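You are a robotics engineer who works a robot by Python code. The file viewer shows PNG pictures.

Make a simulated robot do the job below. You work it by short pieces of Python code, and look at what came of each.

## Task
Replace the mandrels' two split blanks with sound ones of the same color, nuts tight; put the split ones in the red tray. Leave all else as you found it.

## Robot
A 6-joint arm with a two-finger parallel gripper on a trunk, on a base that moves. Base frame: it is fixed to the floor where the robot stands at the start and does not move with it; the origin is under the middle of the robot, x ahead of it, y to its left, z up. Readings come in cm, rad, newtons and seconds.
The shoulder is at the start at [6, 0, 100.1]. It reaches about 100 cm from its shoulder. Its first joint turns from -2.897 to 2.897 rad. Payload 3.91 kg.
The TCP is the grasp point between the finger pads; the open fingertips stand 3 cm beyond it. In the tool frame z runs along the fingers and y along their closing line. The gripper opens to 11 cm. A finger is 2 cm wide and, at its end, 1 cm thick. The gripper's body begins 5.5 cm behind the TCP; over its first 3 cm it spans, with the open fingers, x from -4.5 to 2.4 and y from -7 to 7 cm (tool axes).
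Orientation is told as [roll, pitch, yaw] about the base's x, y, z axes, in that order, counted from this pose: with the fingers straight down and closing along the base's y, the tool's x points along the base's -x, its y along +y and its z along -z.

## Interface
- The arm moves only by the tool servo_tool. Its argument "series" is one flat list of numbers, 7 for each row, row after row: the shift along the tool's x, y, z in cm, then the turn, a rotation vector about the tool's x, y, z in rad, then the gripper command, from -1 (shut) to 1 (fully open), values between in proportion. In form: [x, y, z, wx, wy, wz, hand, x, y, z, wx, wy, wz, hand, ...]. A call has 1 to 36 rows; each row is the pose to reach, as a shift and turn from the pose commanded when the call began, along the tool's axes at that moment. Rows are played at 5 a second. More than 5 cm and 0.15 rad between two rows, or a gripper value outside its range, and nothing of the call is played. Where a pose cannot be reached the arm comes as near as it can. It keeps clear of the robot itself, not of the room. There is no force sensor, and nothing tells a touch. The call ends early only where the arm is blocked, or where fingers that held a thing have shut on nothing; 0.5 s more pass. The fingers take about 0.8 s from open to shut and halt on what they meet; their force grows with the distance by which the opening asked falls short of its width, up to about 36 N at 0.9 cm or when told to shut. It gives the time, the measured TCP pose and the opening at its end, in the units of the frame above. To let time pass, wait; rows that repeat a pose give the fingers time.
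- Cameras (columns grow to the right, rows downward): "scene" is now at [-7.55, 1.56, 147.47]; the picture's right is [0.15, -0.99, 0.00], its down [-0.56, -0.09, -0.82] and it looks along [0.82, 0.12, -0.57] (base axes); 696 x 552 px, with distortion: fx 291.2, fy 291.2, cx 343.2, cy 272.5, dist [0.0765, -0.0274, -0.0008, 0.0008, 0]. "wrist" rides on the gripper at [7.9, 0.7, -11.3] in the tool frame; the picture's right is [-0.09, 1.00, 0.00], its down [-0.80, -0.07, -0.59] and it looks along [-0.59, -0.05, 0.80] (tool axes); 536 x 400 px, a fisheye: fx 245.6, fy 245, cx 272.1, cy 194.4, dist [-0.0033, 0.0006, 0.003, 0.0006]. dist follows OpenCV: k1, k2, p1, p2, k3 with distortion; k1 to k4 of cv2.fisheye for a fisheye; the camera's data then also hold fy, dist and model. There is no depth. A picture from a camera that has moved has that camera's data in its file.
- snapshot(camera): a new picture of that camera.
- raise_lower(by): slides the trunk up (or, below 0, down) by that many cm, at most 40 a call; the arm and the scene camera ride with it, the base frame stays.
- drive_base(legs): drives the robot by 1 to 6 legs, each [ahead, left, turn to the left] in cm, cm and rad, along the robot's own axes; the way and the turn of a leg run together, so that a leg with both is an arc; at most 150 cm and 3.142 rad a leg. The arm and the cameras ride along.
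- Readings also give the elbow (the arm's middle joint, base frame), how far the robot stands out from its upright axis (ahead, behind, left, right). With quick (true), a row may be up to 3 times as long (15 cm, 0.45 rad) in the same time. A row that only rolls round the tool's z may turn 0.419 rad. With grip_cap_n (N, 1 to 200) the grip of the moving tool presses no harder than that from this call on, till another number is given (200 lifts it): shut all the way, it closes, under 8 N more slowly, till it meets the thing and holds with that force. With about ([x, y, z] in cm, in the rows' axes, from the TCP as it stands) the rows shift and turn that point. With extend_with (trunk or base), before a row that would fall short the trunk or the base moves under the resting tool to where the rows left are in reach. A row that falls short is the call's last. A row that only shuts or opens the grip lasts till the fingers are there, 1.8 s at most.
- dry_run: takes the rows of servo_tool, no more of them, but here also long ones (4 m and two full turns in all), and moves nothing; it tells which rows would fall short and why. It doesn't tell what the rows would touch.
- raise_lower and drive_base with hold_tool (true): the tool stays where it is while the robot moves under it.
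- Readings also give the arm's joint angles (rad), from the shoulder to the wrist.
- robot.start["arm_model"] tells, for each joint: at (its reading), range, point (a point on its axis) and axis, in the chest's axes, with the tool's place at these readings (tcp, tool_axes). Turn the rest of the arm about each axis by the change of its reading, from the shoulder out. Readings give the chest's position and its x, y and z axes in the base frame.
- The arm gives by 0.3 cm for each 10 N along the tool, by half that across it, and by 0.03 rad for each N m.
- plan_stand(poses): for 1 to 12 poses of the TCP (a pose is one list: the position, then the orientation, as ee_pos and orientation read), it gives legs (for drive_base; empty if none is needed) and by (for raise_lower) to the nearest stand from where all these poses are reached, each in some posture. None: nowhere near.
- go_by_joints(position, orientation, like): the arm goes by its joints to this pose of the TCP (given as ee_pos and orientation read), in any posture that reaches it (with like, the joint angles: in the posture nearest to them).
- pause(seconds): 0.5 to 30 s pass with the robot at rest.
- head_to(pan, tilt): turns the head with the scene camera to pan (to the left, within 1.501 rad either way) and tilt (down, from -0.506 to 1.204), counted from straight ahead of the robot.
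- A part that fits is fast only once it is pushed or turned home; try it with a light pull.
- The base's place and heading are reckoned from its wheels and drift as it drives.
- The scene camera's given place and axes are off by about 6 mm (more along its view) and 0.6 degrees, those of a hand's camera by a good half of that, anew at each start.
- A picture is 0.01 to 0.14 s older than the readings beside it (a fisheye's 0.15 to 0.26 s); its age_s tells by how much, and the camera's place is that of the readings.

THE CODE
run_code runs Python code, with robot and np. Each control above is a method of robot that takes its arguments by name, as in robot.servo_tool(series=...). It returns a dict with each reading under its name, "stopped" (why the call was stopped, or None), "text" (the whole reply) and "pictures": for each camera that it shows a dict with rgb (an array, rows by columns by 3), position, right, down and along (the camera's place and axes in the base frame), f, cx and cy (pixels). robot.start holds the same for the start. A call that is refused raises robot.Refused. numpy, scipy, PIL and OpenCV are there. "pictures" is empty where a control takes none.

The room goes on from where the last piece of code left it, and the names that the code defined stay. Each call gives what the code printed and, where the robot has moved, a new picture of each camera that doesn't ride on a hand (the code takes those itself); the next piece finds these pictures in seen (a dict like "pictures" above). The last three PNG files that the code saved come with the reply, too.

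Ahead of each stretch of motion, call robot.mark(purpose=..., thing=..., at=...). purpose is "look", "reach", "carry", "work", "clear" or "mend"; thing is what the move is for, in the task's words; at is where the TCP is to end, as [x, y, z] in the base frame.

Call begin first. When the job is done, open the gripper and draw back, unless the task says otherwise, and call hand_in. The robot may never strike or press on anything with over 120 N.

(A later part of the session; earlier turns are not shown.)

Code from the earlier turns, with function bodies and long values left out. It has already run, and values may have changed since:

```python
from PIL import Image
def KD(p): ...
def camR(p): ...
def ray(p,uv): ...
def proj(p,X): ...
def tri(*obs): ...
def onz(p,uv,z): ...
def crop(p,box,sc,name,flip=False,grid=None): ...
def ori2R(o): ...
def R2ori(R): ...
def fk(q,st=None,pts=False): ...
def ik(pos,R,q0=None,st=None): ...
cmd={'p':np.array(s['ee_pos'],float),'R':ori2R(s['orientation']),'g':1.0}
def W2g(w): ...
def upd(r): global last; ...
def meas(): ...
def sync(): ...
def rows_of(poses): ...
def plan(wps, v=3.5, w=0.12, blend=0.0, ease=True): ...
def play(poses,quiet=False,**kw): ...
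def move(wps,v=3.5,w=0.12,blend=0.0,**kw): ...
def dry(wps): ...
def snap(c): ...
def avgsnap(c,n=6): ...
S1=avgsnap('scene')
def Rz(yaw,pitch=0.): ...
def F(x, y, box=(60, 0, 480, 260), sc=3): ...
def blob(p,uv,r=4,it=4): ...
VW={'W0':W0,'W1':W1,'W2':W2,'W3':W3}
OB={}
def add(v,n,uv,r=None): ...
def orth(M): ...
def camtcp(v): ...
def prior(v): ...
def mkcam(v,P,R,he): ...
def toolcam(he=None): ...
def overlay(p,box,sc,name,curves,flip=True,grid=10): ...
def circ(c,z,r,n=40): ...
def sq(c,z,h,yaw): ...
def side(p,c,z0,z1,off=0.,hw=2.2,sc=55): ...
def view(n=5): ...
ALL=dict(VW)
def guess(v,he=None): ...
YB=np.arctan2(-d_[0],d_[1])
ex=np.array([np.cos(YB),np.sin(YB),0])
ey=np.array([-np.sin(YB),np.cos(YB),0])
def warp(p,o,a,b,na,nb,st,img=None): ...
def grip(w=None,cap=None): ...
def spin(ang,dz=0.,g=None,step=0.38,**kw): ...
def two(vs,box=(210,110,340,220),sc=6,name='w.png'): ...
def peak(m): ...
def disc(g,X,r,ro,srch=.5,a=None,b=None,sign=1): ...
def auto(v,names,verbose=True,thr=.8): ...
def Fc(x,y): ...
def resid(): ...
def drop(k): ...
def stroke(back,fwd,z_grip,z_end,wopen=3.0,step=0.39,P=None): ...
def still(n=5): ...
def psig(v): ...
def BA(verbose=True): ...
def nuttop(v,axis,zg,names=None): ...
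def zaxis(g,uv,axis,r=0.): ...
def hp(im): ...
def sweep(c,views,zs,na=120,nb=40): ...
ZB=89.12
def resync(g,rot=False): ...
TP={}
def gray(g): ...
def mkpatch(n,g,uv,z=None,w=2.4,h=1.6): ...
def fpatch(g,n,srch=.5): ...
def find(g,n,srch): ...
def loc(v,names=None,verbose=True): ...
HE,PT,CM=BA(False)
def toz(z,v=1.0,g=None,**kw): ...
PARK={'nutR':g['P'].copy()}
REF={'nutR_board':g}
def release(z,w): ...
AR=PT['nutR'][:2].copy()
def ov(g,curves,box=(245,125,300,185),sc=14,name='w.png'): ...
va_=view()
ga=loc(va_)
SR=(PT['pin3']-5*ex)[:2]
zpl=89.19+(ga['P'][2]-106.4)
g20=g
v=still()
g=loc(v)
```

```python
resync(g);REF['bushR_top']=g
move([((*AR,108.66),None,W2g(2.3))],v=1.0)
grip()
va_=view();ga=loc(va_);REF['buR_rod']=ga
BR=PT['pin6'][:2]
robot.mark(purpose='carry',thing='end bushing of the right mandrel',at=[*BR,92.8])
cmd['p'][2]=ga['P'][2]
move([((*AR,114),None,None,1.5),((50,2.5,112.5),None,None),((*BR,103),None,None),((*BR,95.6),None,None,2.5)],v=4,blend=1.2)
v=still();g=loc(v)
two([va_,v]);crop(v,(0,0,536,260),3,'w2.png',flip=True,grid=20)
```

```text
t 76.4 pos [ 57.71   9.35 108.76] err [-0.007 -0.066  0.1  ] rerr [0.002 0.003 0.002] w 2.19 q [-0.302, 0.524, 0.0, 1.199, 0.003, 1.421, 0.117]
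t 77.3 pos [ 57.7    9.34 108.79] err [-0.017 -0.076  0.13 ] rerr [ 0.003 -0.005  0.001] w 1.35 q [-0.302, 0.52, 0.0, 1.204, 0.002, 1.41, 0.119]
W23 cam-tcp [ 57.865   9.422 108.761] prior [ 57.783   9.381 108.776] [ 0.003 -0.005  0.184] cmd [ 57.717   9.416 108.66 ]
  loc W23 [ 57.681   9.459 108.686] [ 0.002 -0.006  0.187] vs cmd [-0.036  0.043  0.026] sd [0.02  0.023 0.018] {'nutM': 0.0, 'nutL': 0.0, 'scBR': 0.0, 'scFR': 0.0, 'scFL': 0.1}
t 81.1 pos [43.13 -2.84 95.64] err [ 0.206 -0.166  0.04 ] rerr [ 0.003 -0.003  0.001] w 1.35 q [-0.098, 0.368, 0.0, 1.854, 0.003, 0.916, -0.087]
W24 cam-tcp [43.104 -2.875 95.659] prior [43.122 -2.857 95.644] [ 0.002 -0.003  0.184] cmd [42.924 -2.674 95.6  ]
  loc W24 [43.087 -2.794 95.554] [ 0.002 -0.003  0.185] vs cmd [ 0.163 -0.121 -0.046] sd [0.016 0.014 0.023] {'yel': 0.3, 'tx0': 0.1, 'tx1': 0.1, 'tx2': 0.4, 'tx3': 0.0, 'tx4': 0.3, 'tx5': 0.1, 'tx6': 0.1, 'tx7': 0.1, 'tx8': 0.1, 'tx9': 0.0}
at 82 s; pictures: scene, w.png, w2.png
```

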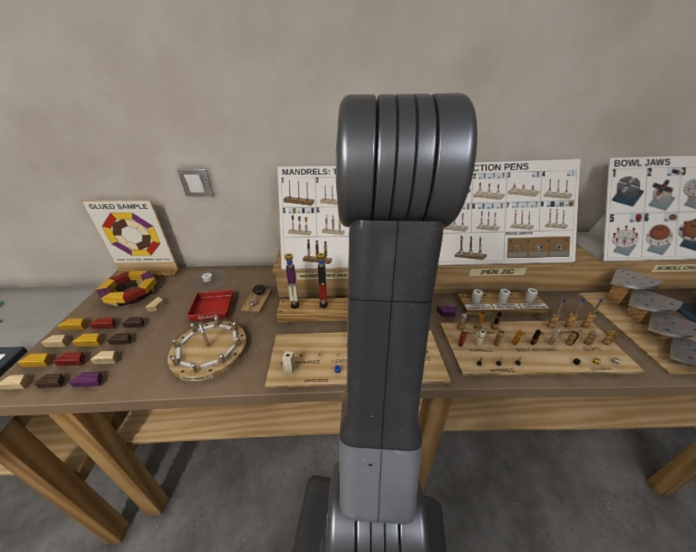

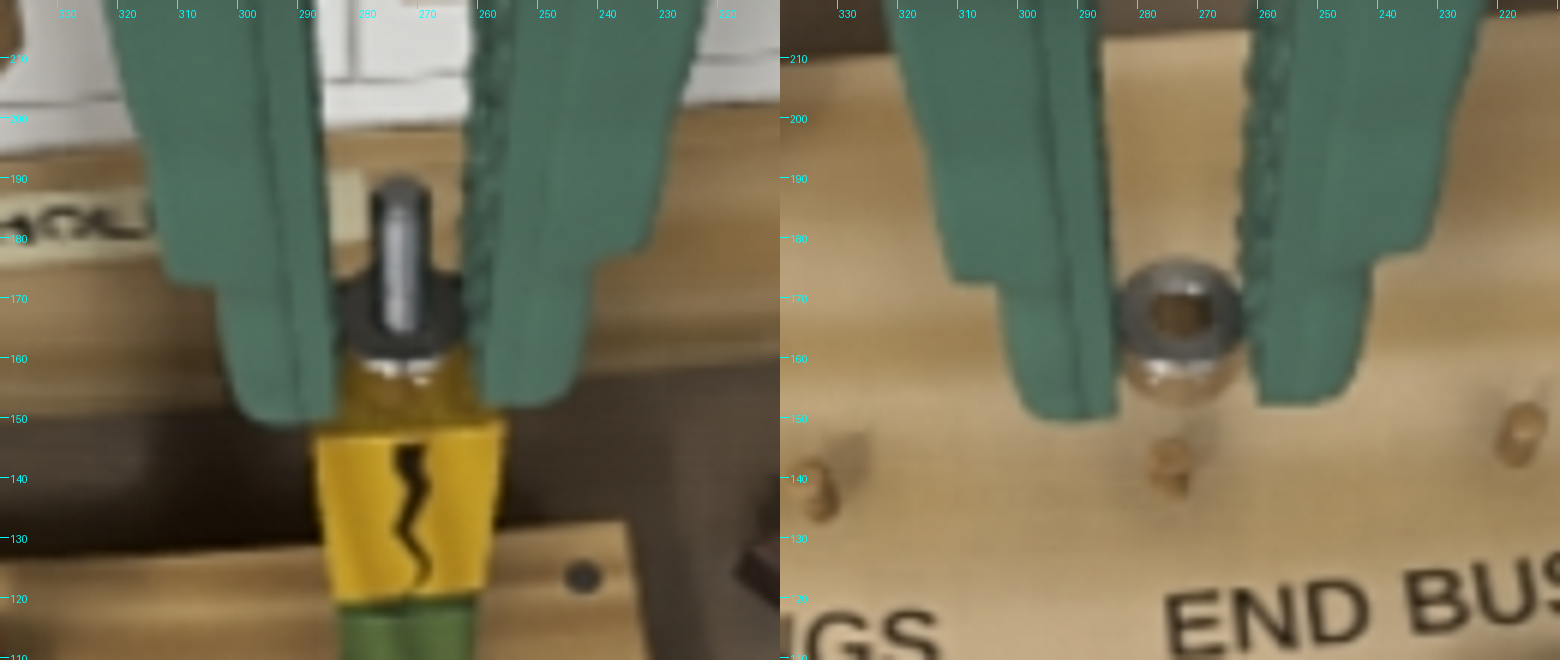

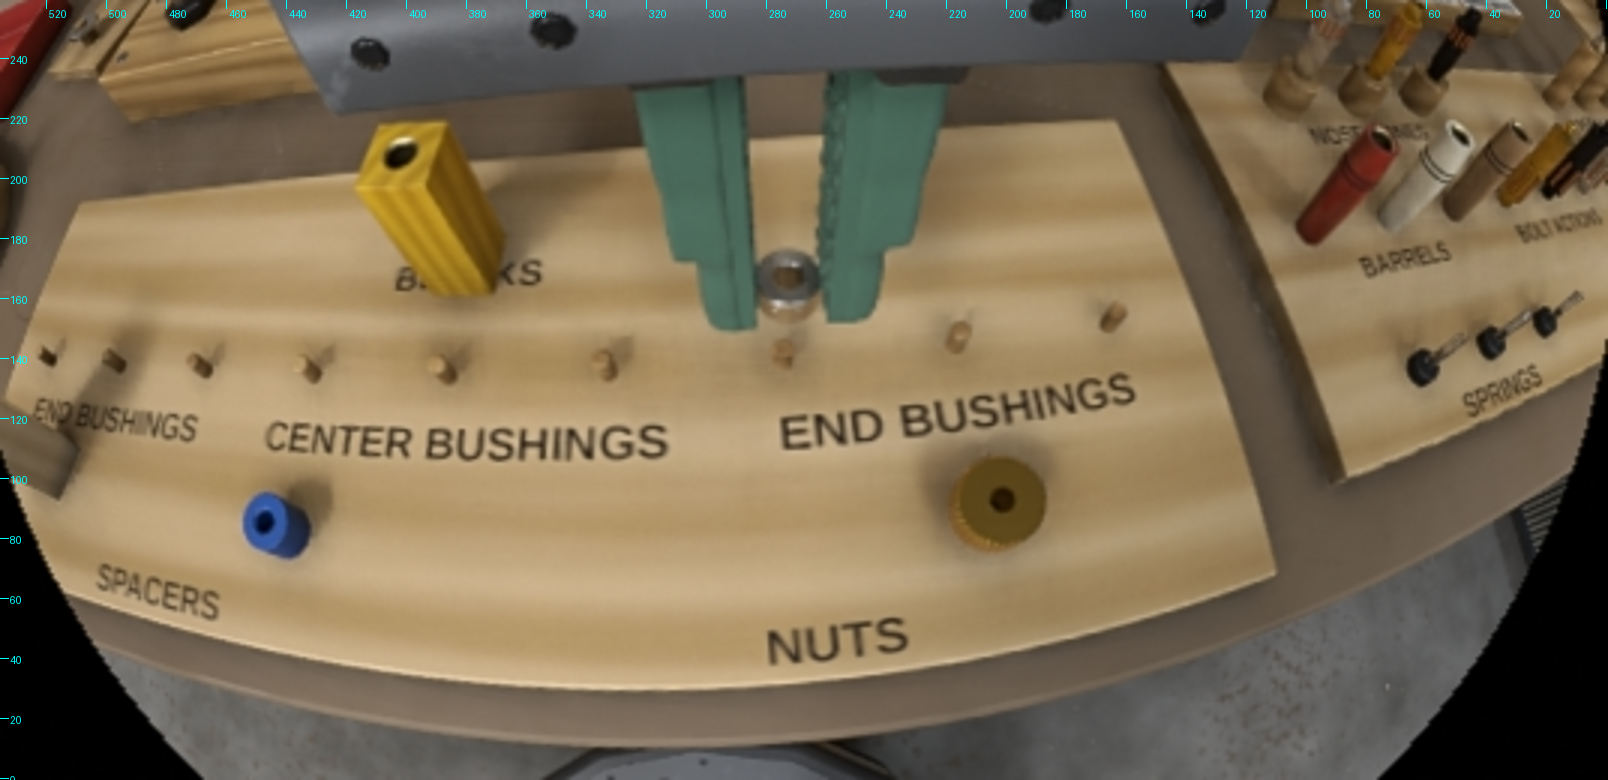

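```python
W24=v;g24=g
for i,xy in enumerate([(832,428),(965,414),(1085,394)]): mkpatch('ty%d'%i,g24,Fc(*xy),w=2.8)
for i,xy in enumerate([(445,242),(560,234),(500,428),(650,425)]): mkpatch('tz%d'%i,g20,Fc(*xy),w=2.6)
TP.pop('tx2');OB.pop('tx2')
FIX=['nutM','nutL','scBR','scFR','scBL','scFL','whi','yel']+list(TP)
def addview(k,names=None):
    g=loc(ALL[k],names,verbose=False);VW[k]=ALL[k]
    for n,u,_ in g['ob']:
        if np.linalg.norm(proj(g,PT[n])-u)<1.5: OB[n][k]=tuple(u)
for k in ('W15','W16','W18','W20','W21','W22','W24'): addview(k)
def reBA(verbose=False):
    global HE,CM
    HE,P_,CM=BA(verbose);PT.update(P_)
reBA();print({n:PT[n] for n in PT})
g=CM['W24'];print(g['P'])
def pinov(views,names,name='w.png',h=.7,r=.23):
    rows=[]
    for g_ in views:
        row=[]
        for n in names:
            c=PIN[n];u=proj(g_,[*c,ZB+.35]).round().astype(int);box=(u[0]-13,u[1]-13,u[0]+13,u[1]+13)
            overlay(g_,box,13,'/tmp/t.bmp',[(proj(g_,circ(c,ZB,r)),'red'),(proj(g_,circ(c,ZB+h,r)),'blue')],grid=None);row.append(np.array(Image.open('/tmp/t.bmp')))
        rows.append(np.hstack(row))
    Image.fromarray(np.vstack(rows)).save(name)
ZB=np.mean([PT[n][2] for n in TP]);print(ZB)
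A_=np.c_[np.ones(9),np.arange(9)];cf=np.linalg.lstsq(A_,np.array([PT['pin%d'%i][:2] for i in range(9)]),rcond=None)[0];PIN=A_@cf;print(PIN)
pinov([CM['W24'],CM['W15'],CM['W20']],[2,3,6,7])
```

```text
rms 0.33639342633440683 he [-0.015 -0.008  0.041  0.002 -0.004 -0.   ] sd [0.045 0.034 0.221 0.001 0.001 0.002]
{'nutL': array([ 54.604,  26.029, 109.131]), 'nutM': array([ 56.152,  17.705, 109.135]), 'scBL': array([56.122, 30.288, 91.39 ]), 'scFL': array([51.733, 29.493, 91.401]), 'scFR': array([56.294,  5.125, 91.358]), 'yel': array([44.757,  6.881, 94.379]), 'whi': array([34.397, 21.482, 94.424]), 'nutR': array([ 57.729,   9.379, 109.177]), 'scBR': array([60.631,  5.935, 91.357]), 'pin2': array([39.638, 15.374, 89.561]), 'pin3': array([40.522, 10.862, 89.453]), 'pin4': array([41.337,  6.37 , 89.436]), 'pin5': array([42.167,  1.847, 89.538]), 'pin6': array([42.916, -2.726, 89.413]), 'pin0': array([37.915, 24.378, 89.474]), 'pin1': array([38.754, 19.881, 89.48 ]), 'pin8': array([ 44.661, -11.694,  89.54 ]), 'pin7': array([43.798, -7.218, 89.514]), 'tx0': array([35.873, -4.66 , 89.245]), 'tx2': array([42.089, -7.789, 89.033]), 'tx3': array([40.244,  0.997, 89.257]), 'tx4': array([39.864,  3.207, 89.263]), 'tx5': array([39.437,  5.446, 89.265]), 'tx6': array([38.97 ,  7.978, 89.273]), 'tx7': array([38.512, 10.403, 89.281]), 'tx8': array([37.305, 16.742, 89.297]), 'tx9': array([32.386, 14.347, 89.305]), 'tx1': array([41.048, -3.366, 89.248]), 'ty0': array([41.2  , -4.096, 89.241]), 'ty1': array([41.794, -7.464, 89.238]), 'ty2': array([ 42.469, -10.81 ,  89.226]), 'tz0': array([36.771, 19.34 , 89.325]), 'tz1': array([37.41 , 16.098, 89.302]), 'tz2': array([32.012, 16.204, 89.313]), 'tz3': array([32.643, 12.742, 89.294])}
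[43.094 -2.849 95.613]
89.27314581273701
[[ 37.946  24.395]
 [ 38.785  19.882]
 [ 39.624  15.368]
 [ 40.462  10.855]
 [ 41.301   6.342]
 [ 42.14    1.828]
 [ 42.978  -2.685]
 [ 43.817  -7.198]
 [ 44.655 -11.712]]
at 82 s; pictures: w.png
```

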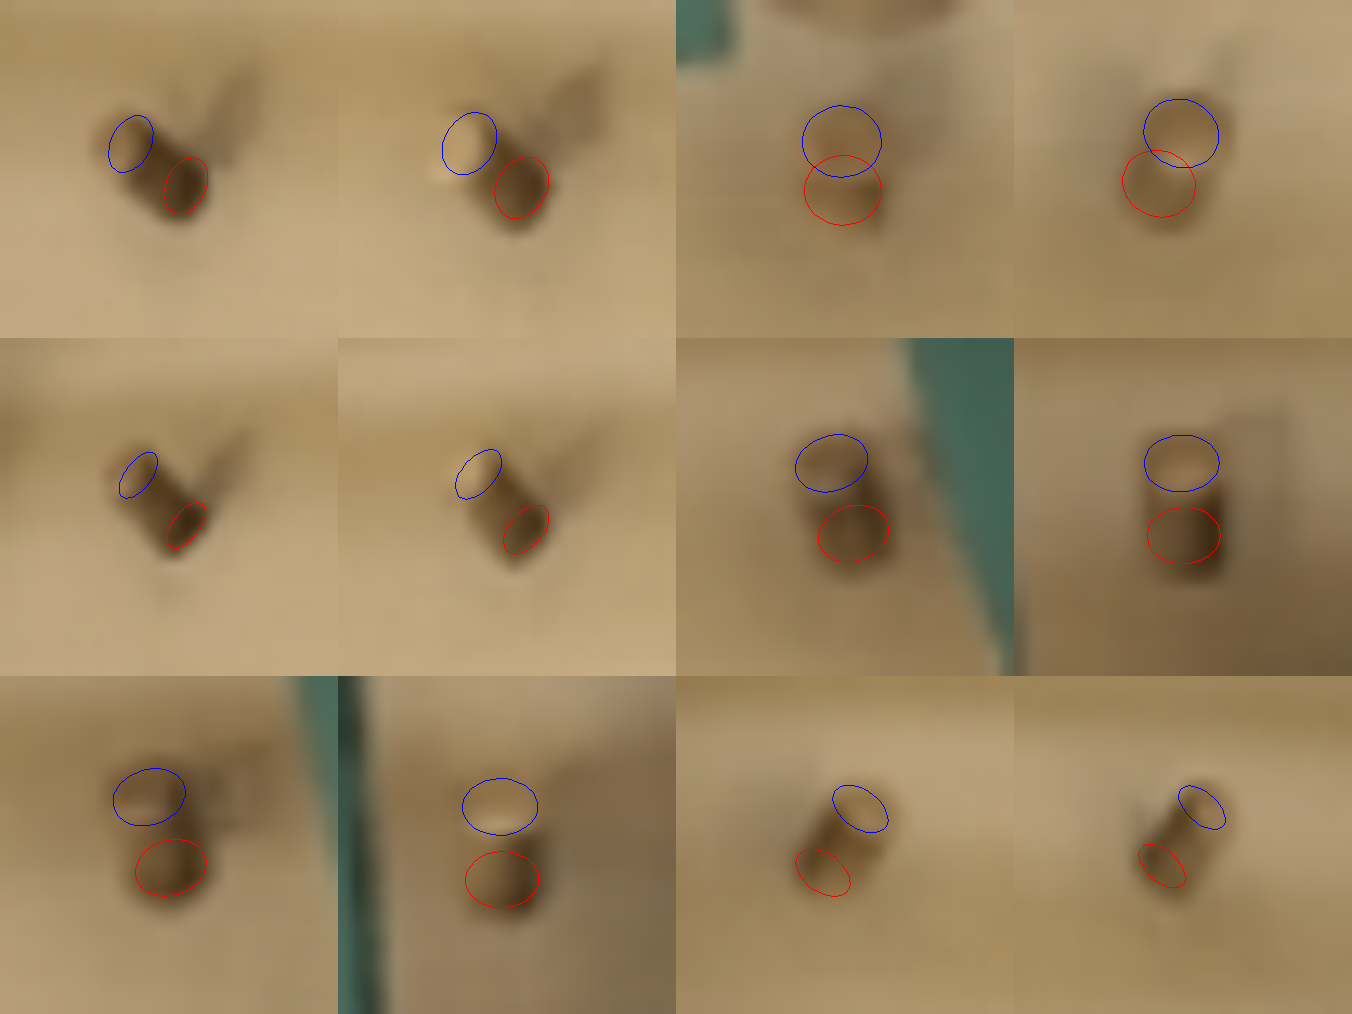

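```python
PIN=PIN-.05*ex[:2]-.01*ey[:2]
AR=PT['nutR'][:2].copy();AL=PT['nutL'][:2].copy()
ga=loc(ALL['W23']);REF['buR_rod']=ga
off=ga['R'].T@(np.array([*AR,105.2])-ga['P']);print('bushing in tool',off)
def tcp_for(X,off,g): return np.array(X)-g['R']@off
resync(g)
T=tcp_for([*PIN[6],0],off,g)[:2];print(T)
move([((*T,94.3),None,None,1.0),((*T,93.25),None,None,.5)],blend=1)
v=still();g=loc(v);two([W24,v])
```

```text
loc W23 [ 57.699   9.383 108.743] [ 0.    -0.005  0.185] vs cmd [-0.018 -0.032  0.083] sd [0.02  0.023 0.018] {'nutM': 0.0, 'nutL': 0.0, 'scBR': 0.0, 'scFR': 0.0, 'scFL': 0.1}
bushing in tool [-0.012 -0.011  3.543]
[42.908 -2.706]
t 82.9 pos [42.71 -2.64 93.38] err [-0.198  0.066  0.13 ] rerr [ 0.003 -0.005  0.001] w 1.35 q [-0.105, 0.408, 0.0, 1.887, 0.003, 0.841, -0.082]
W25 cam-tcp [42.822 -2.637 93.283] prior [42.766 -2.639 93.341] [ 0.003 -0.004  0.184] cmd [42.908 -2.706 93.25 ]
  loc W25 [42.85  -2.686 93.32 ] [ 0.002 -0.004  0.184] vs cmd [-0.058  0.02   0.07 ] sd [0.011 0.01  0.018] {'tx0': 0.0, 'tx1': 0.0, 'tx3': 0.0, 'tx4': 0.1, 'tx5': 0.1, 'tx6': 0.0, 'tx7': 0.0, 'tx8': 0.0, 'tx9': 0.1, 'ty0': 0.0, 'ty1': 0.0, 'ty2': 0.0, 'tz0': 0.1, 'tz1': 0.0, 'tz3': 0.1}
at 83 s; pictures: scene, w.png
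```

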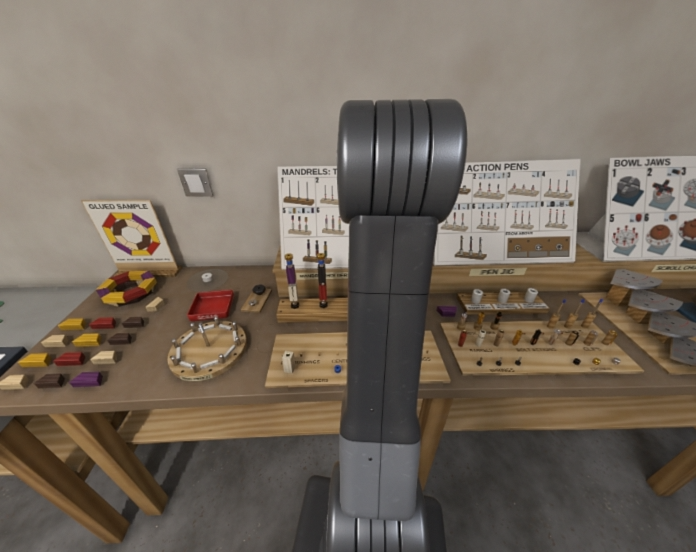

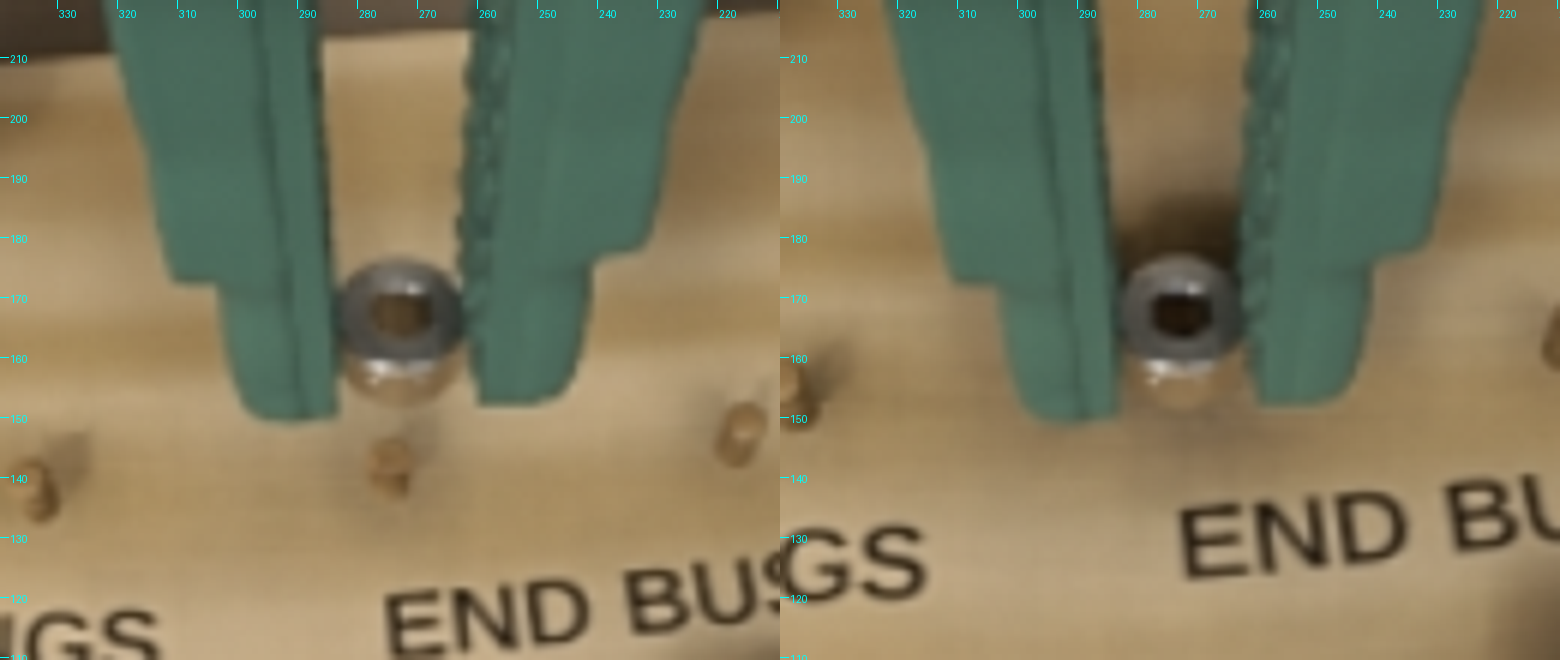

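```python
move([(cmd['p']+[.03,-.01,-.62],None,None)],v=.5)
vp=v;v=still();g=loc(v);two([vp,v])
```

```text
t 84.1 pos [42.88 -2.59 92.97] err [-0.058  0.126  0.34 ] rerr [ 0.002 -0.007  0.002] w 1.35 q [-0.103, 0.415, 0.0, 1.887, 0.003, 0.831, -0.082]
W26 cam-tcp [43.029 -2.644 92.977] prior [42.954 -2.617 92.974] [ 0.002 -0.007  0.184] cmd [42.938 -2.716 92.63 ]
  loc W26 [42.929 -2.681 93.073] [ 0.002 -0.006  0.184] vs cmd [-0.009  0.035  0.443] sd [0.011 0.009 0.018] {'tx0': 0.0, 'tx1': 0.1, 'tx3': 0.0, 'tx4': 0.1, 'tx5': 0.0, 'tx6': 0.0, 'tx7': 0.0, 'tx8': 0.0, 'tx9': 0.1, 'ty0': 0.1, 'ty1': 0.1, 'ty2': 0.1, 'tz0': 0.0, 'tz1': 0.0, 'tz3': 0.1}
at 85 s; pictures: scene, w.png
```

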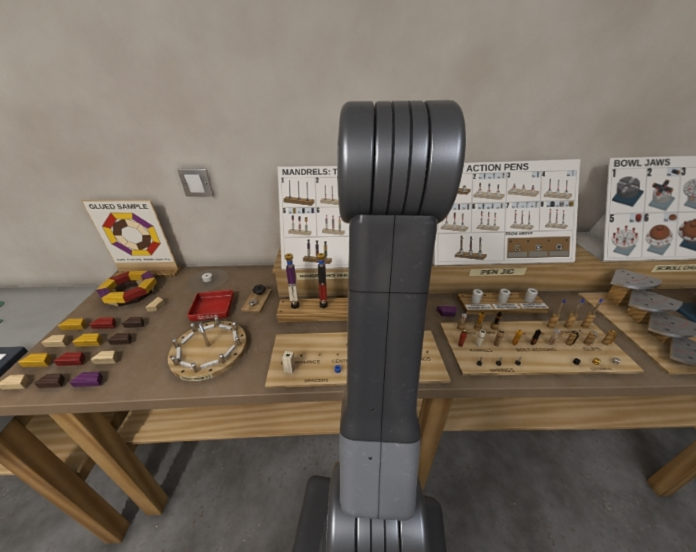

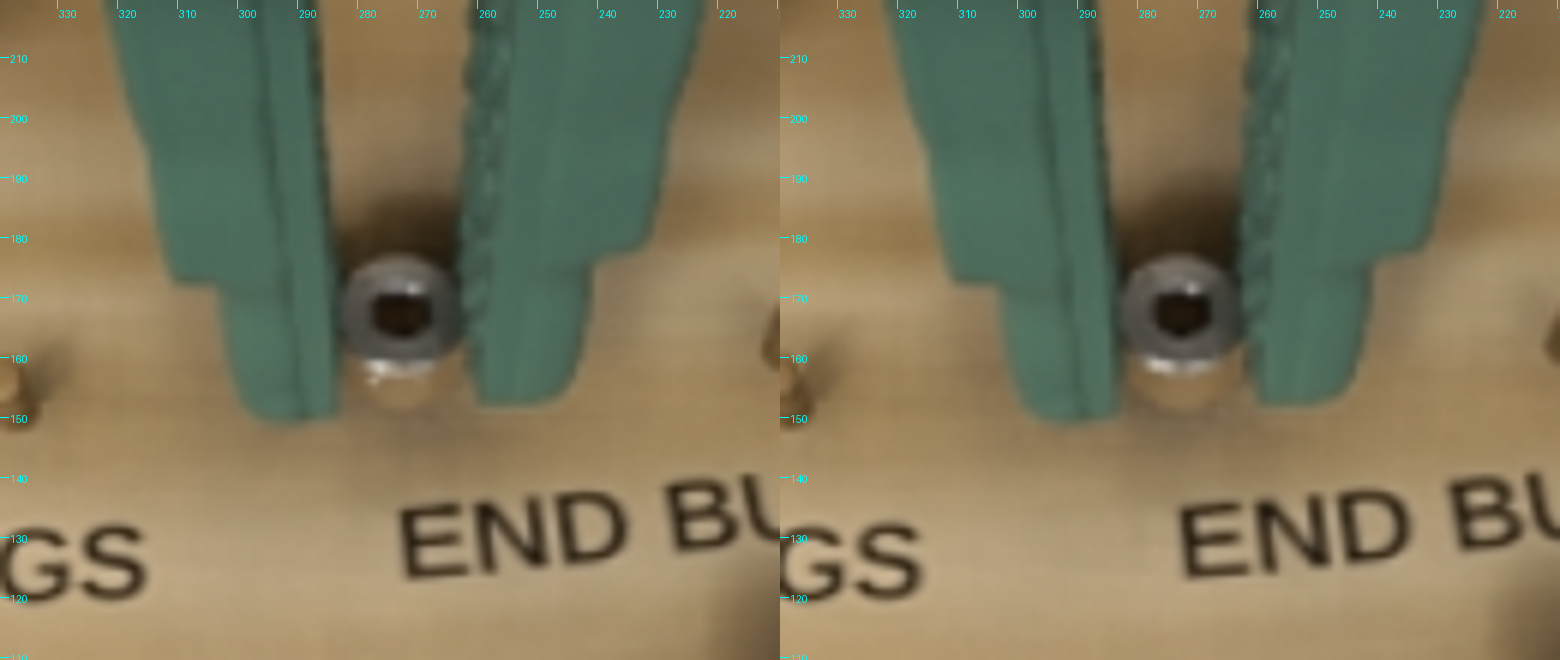

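```python
tc=toolcam();t24=dict(tc);t24['rgb']=W24['rgb']
ov(t24,[(circ((-.012,-.011),2.36,.71),'yellow'),(circ((-.012,-.011),3.14,.71),'cyan'),(circ((-.012,-.011),3.82,.42),'red')],box=(252,135,294,182),sc=18)
crop(S1,(338,174,420,215),16,'s.png')
crop(ALL['W10'],(50,30,190,110),10,'w2.png',flip=True)
```

```text
at 85 s; pictures: w.png, s.png, w2.png
```

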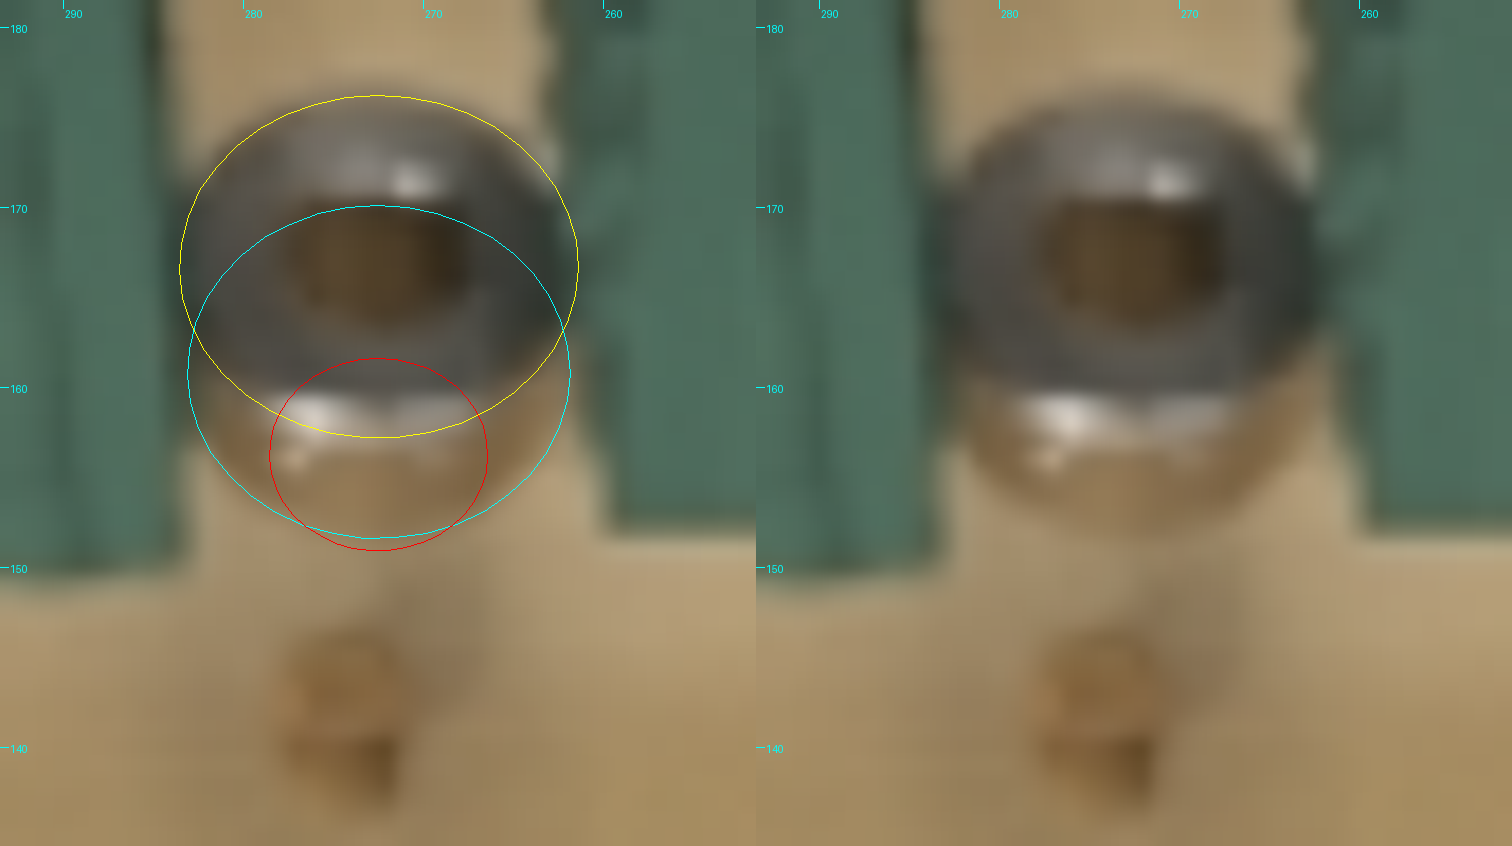

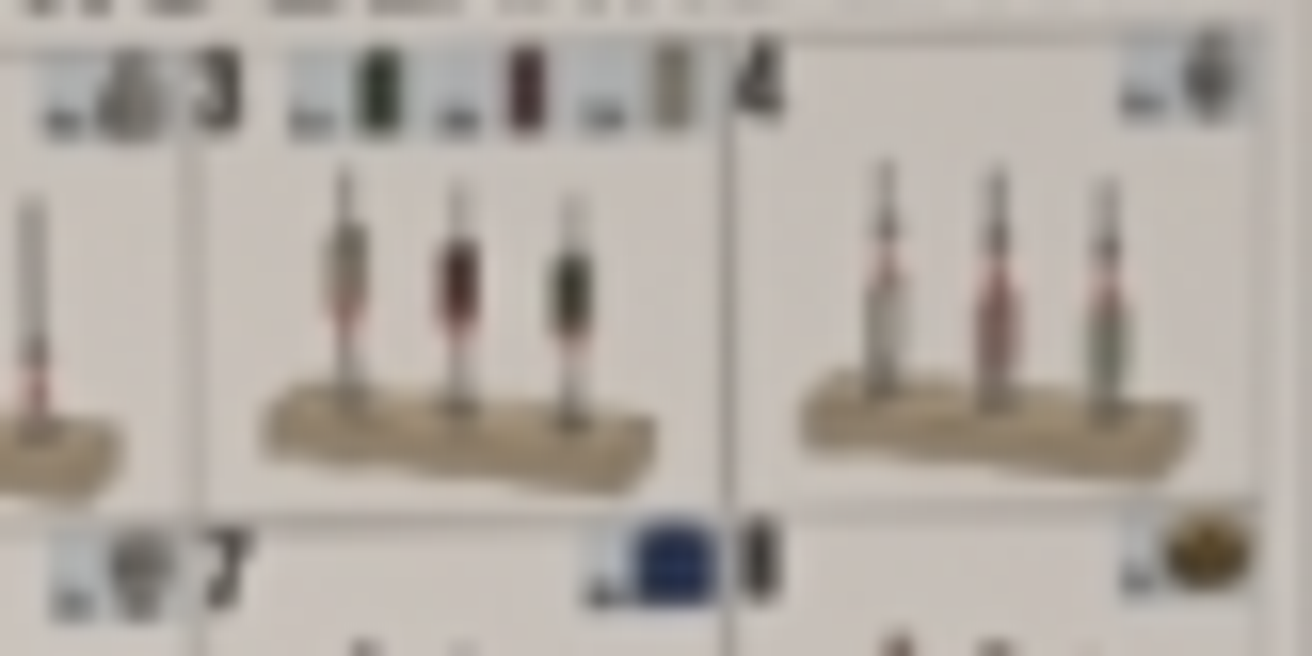

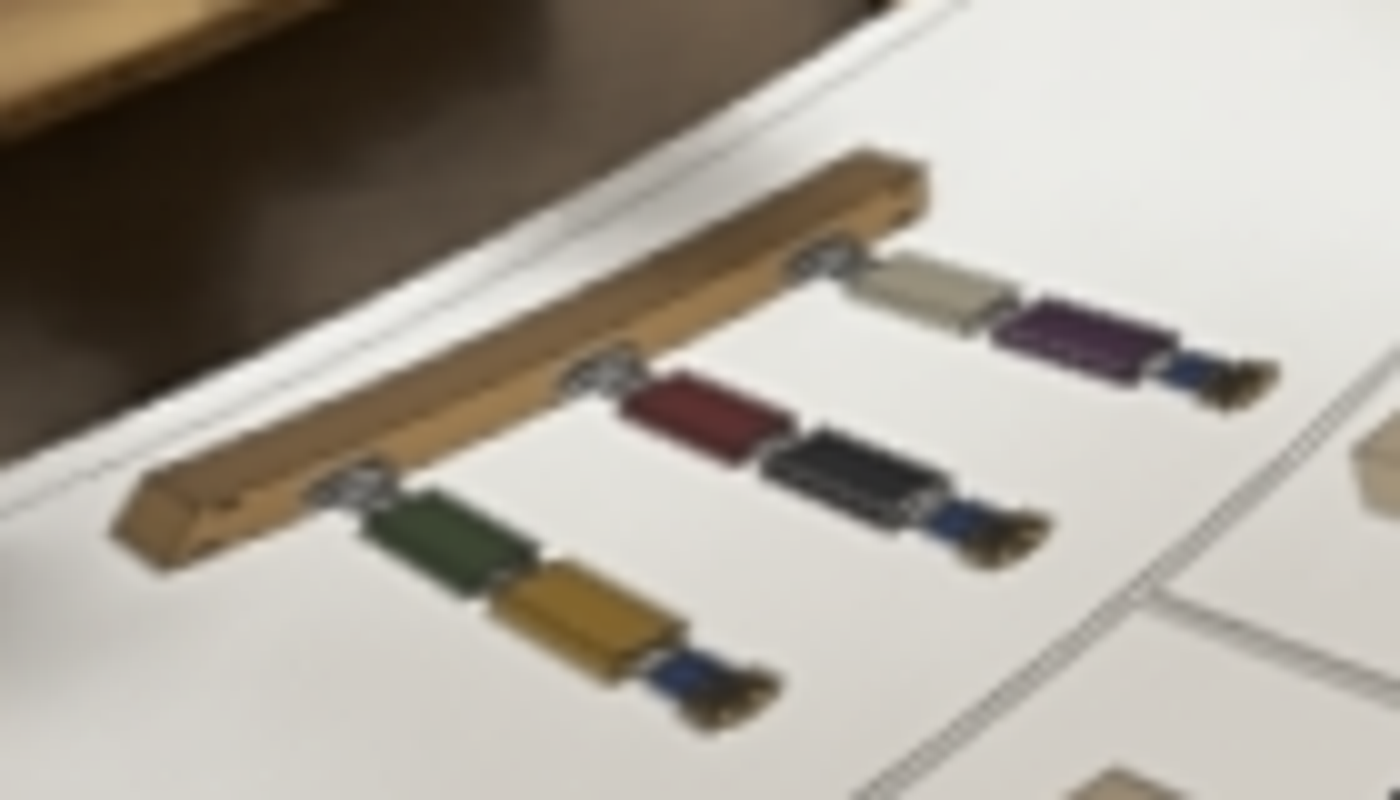

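```python
PARK['buR']=g['P'].copy();REF['buR_board']=g
robot.mark(purpose='clear',thing='end bushing of the right mandrel',at=list(g['P']))
release(g['P'][2]-.07,2.6)
v1=view(2)
robot.mark(purpose='reach',thing='split yellow blank',at=[*AR,106.3])
move([((*cmd['p'][:2],100),None,None,2.5),((51,4,113.3),None,None),((*AR,113.7),None,W2g(3.4)),((*AR,109.3),None,None,2)],v=4,blend=1.5)
v=still();g=loc(v)
two([v1,v]);crop(v,(0,0,536,260),3,'w2.png',flip=True,grid=20)
```

```text
t 85.5 pos [42.8  -2.66 93.06] err [-0.138  0.056  0.057] rerr [0.001 0.    0.001] w 2.62 q [-0.103, 0.417, 0.0, 1.885, 0.002, 0.84, -0.082]
W27 cam-tcp [43.006 -2.658 93.071] prior [42.903 -2.659 93.065] [ 0.001 -0.     0.183] cmd [42.938 -2.716 93.003]
t 89.2 pos [ 57.46   9.44 109.43] err [-0.269  0.061  0.13 ] rerr [-0.003  0.001  0.004] w 3.31 q [-0.307, 0.518, 0.0, 1.192, -0.002, 1.433, 0.124]
W28 cam-tcp [ 57.686   9.463 109.391] prior [ 57.573   9.451 109.411] [-0.002  0.003  0.185] cmd [ 57.729   9.379 109.3  ]
  loc W28 [ 57.59    9.533 109.353] [-0.003  0.003  0.185] vs cmd [-0.139  0.153  0.053] sd [0.017 0.021 0.019] {'nutM': 0.1, 'nutL': 0.1, 'scBR': 0.1, 'scFR': 0.1, 'scFL': 0.1}
at 90 s; pictures: scene, w.png, w2.png
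```

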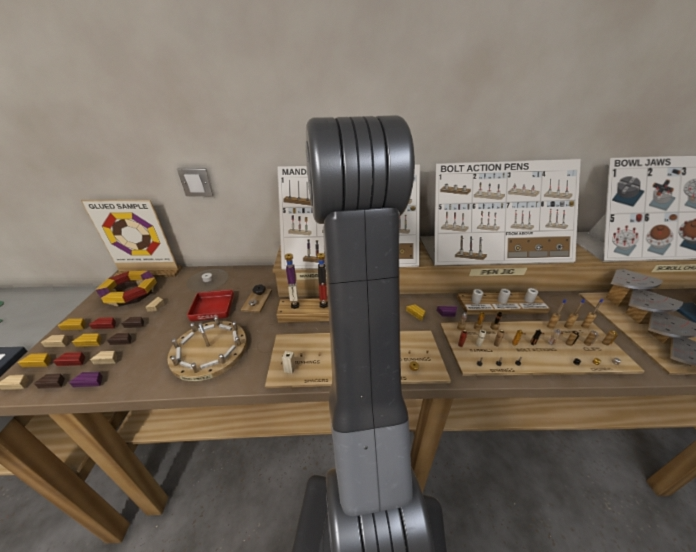

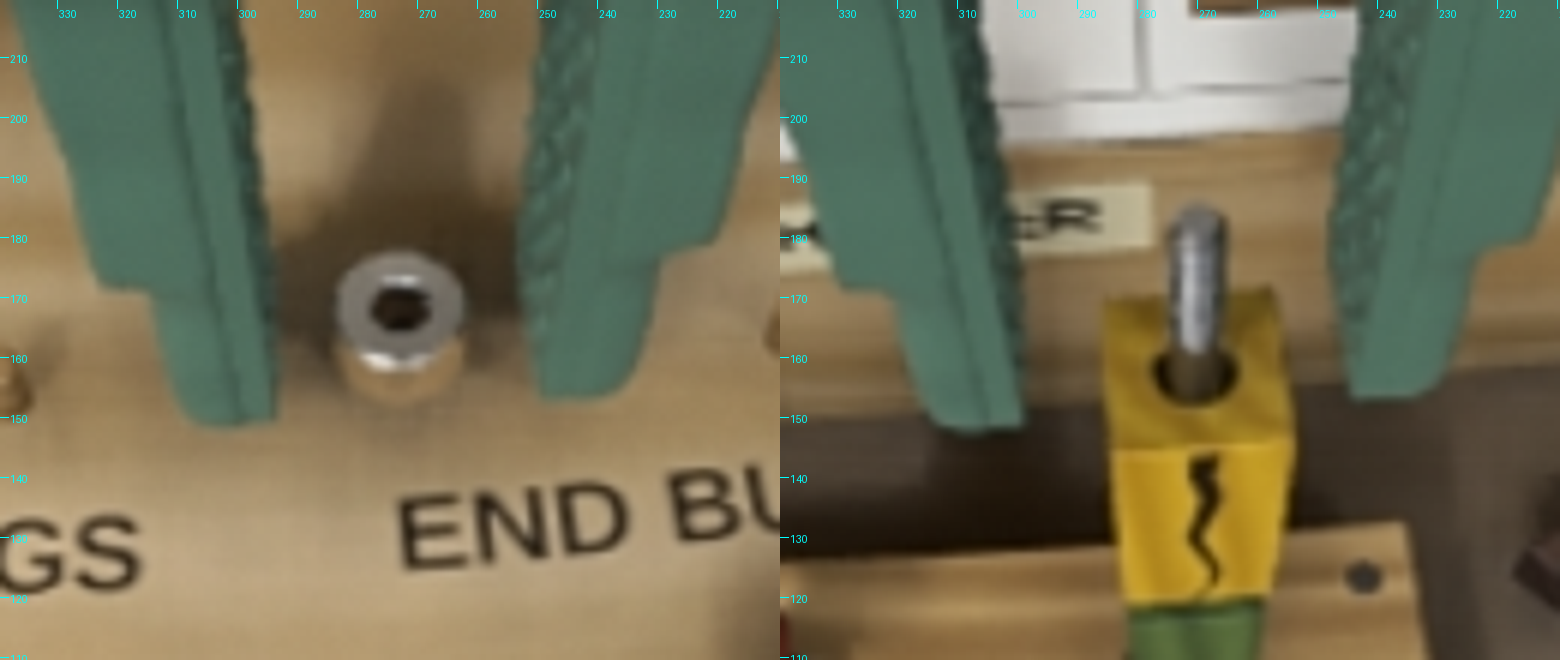

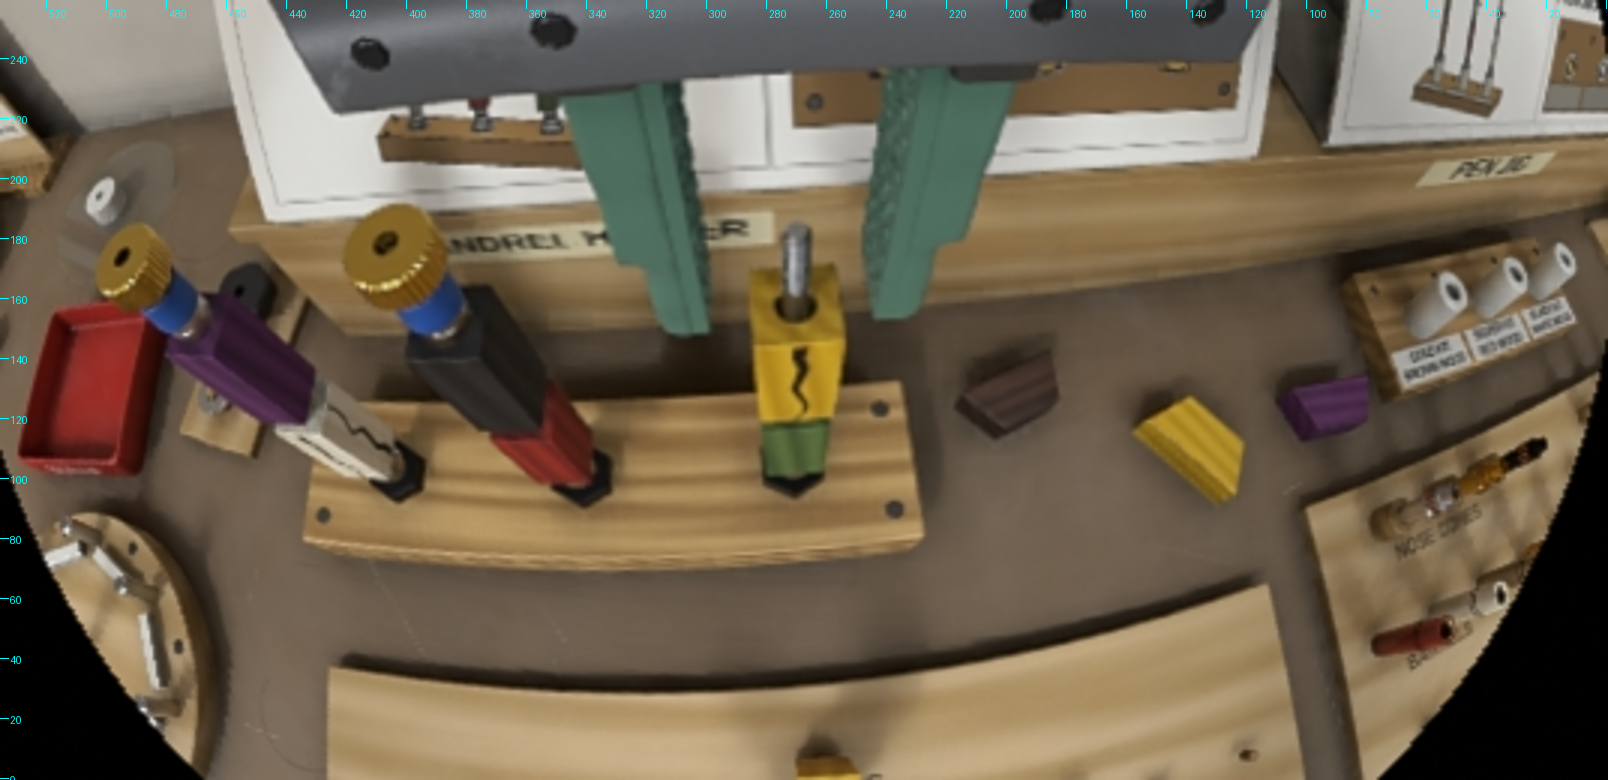

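```python
REF['yel_top']=g
print('tray FL',tri((CM['W1'],(359.5,54)),(g,Fc(20,455)),(CM['W8'],Fc(1410,195))),'BL',tri((CM['W1'],(387.5,80)),(g,Fc(56,307)),(CM['W8'],Fc(1494,303))),'BR',tri((CM['W1'],(346,99.5)),(CM['W8'],Fc(1432,378))),'FR',tri((CM['W1'],(316,79)),(CM['W8'],Fc(1342,250))))
resync(g)
move([((*AR,106.3),None,W2g(3.2))],v=1.5)
grip()
va_=view();ga=loc(va_);REF['yel_rod']=ga
robot.mark(purpose='carry',thing='split yellow blank',at=[55.5,54.5,94.5])
move([((*AR,117.3),None,None)],v=2.0)
v=view();g=loc(v)
two([va_,v],box=(210,70,340,220))
```

```text
tray FL (array([47.366, 55.387, 90.686]), [0.15, 0.17, 0.06]) BL (array([57.348, 58.736, 90.598]), [0.1, 0.31, 0.26]) BR (array([60.273, 48.483, 90.341]), [0.14, 0.14]) FR (array([50.273, 45.553, 90.375]), [0.04, 0.04])
t 90.9 pos [ 57.8    9.21 106.24] err [ 0.071 -0.169 -0.06 ] rerr [-0.003  0.002  0.004] w 3.31 q [-0.302, 0.545, 0.0, 1.241, -0.002, 1.358, 0.117]
t 92.0 pos [ 57.76   9.24 106.24] err [ 0.031 -0.139 -0.06 ] rerr [-0.002 -0.002  0.003] w 2.03 q [-0.302, 0.543, 0.0, 1.244, -0.002, 1.351, 0.117]
W29 cam-tcp [ 57.878   9.243 106.359] prior [ 57.819   9.242 106.299] [-0.002 -0.001  0.185] cmd [ 57.729   9.379 106.3  ]
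  loc W29 [ 57.817   9.302 106.24 ] [-0.003 -0.002  0.186] vs cmd [ 0.088 -0.077 -0.06 ] sd [0.017 0.021 0.015] {'nutM': 0.0, 'nutL': 0.0, 'scBR': 0.1, 'scFR': 0.1, 'scFL': 0.1}
t 93.9 pos [ 57.79   9.26 117.44] err [ 0.061 -0.119  0.14 ] rerr [-0.002 -0.002  0.003] w 2.06 q [-0.302, 0.489, 0.0, 1.011, -0.002, 1.639, 0.117]
W30 cam-tcp [ 57.98    9.196 117.413] prior [ 57.885   9.228 117.427] [-0.002 -0.002  0.185] cmd [ 57.729   9.379 117.3  ]
  loc W30 [ 57.851   9.248 117.319] [-0.003 -0.004  0.186] vs cmd [ 0.122 -0.131  0.019] sd [0.035 0.037 0.035] {'nutM': 0.1, 'nutL': 0.1, 'scBR': 0.1, 'scFR': 0.1, 'scFL': 0.0}
at 94 s; pictures: scene, w.png
```

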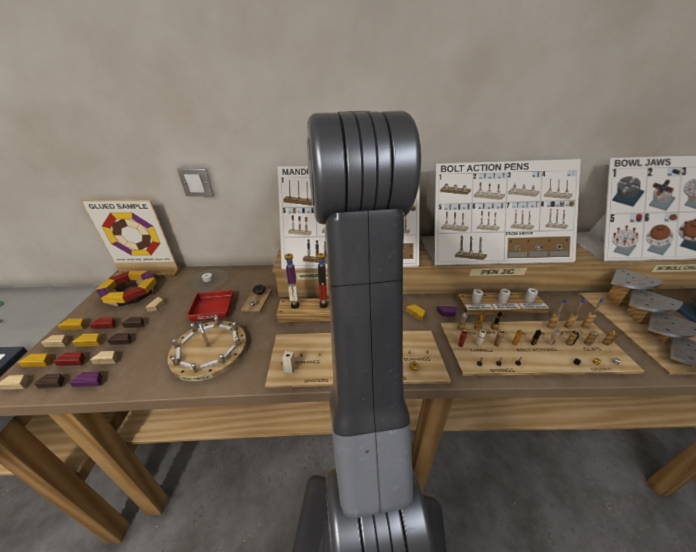

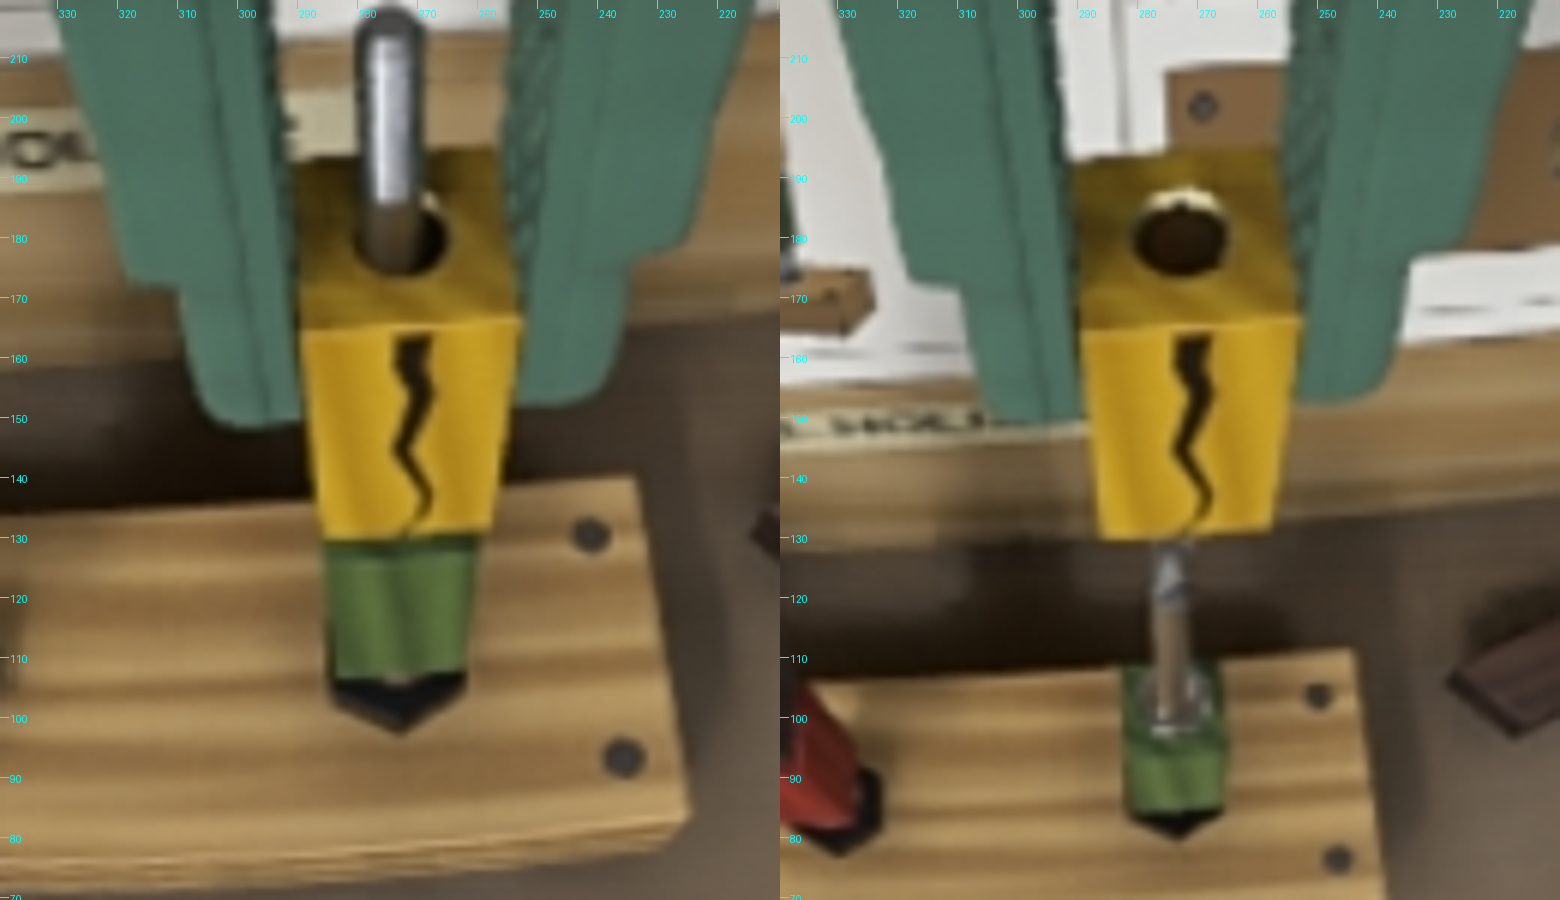

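```python
tc=toolcam()
def tool_x(uv,x):
    o,d=ray(tc,uv);return o+d*(x-o[0])/d[0]
print(tool_x((271,165.6),1.05),tool_x((272,130.5),1.05),tool_x((273.5,194),-1.05))
REF['yel_lift']=g
TC=np.array([53.8,52.05,0]);YT=0.30;tx_=np.array([np.cos(YT),np.sin(YT),0]);ty_=np.array([-np.sin(YT),np.cos(YT),0])
T1=(TC+1.9*tx_+2.1*ty_)[:2]
wp=[((52.5,32,117),None,None),((54,48,109),Rz(YT),None),((*T1,102),None,None),((*T1,97),None,None,2.5)]
dry(wp)
move(wp,v=4.5,blend=2)
v=still();g=loc(v)
crop(v,(0,0,536,260),3,'w2.png',flip=True,grid=20)
```

```text
[1.05  0.003 0.691] [1.05  0.046 5.989] [-1.05  -0.036  0.837]
every row is in reach
t 97.9 pos [55.09 54.43 97.11] err [ 0.095 -0.188  0.11 ] rerr [ 0.003 -0.001  0.002] w 2.06 q [-0.925, 1.131, 0.0, 0.443, 0.0, 1.562, 0.623]
W31 cam-tcp [55.316 54.489 97.051] prior [55.198 54.455 97.076] [ 0.001 -0.002  0.302] cmd [54.995 54.618 97.   ]
  loc W31 [55.216 54.456 97.083] [ 0.001 -0.002  0.302] vs cmd [ 0.222 -0.162  0.083] sd [0.043 0.051 0.046] {'scBL': 0.0}
at 98 s; pictures: scene, w2.png
```

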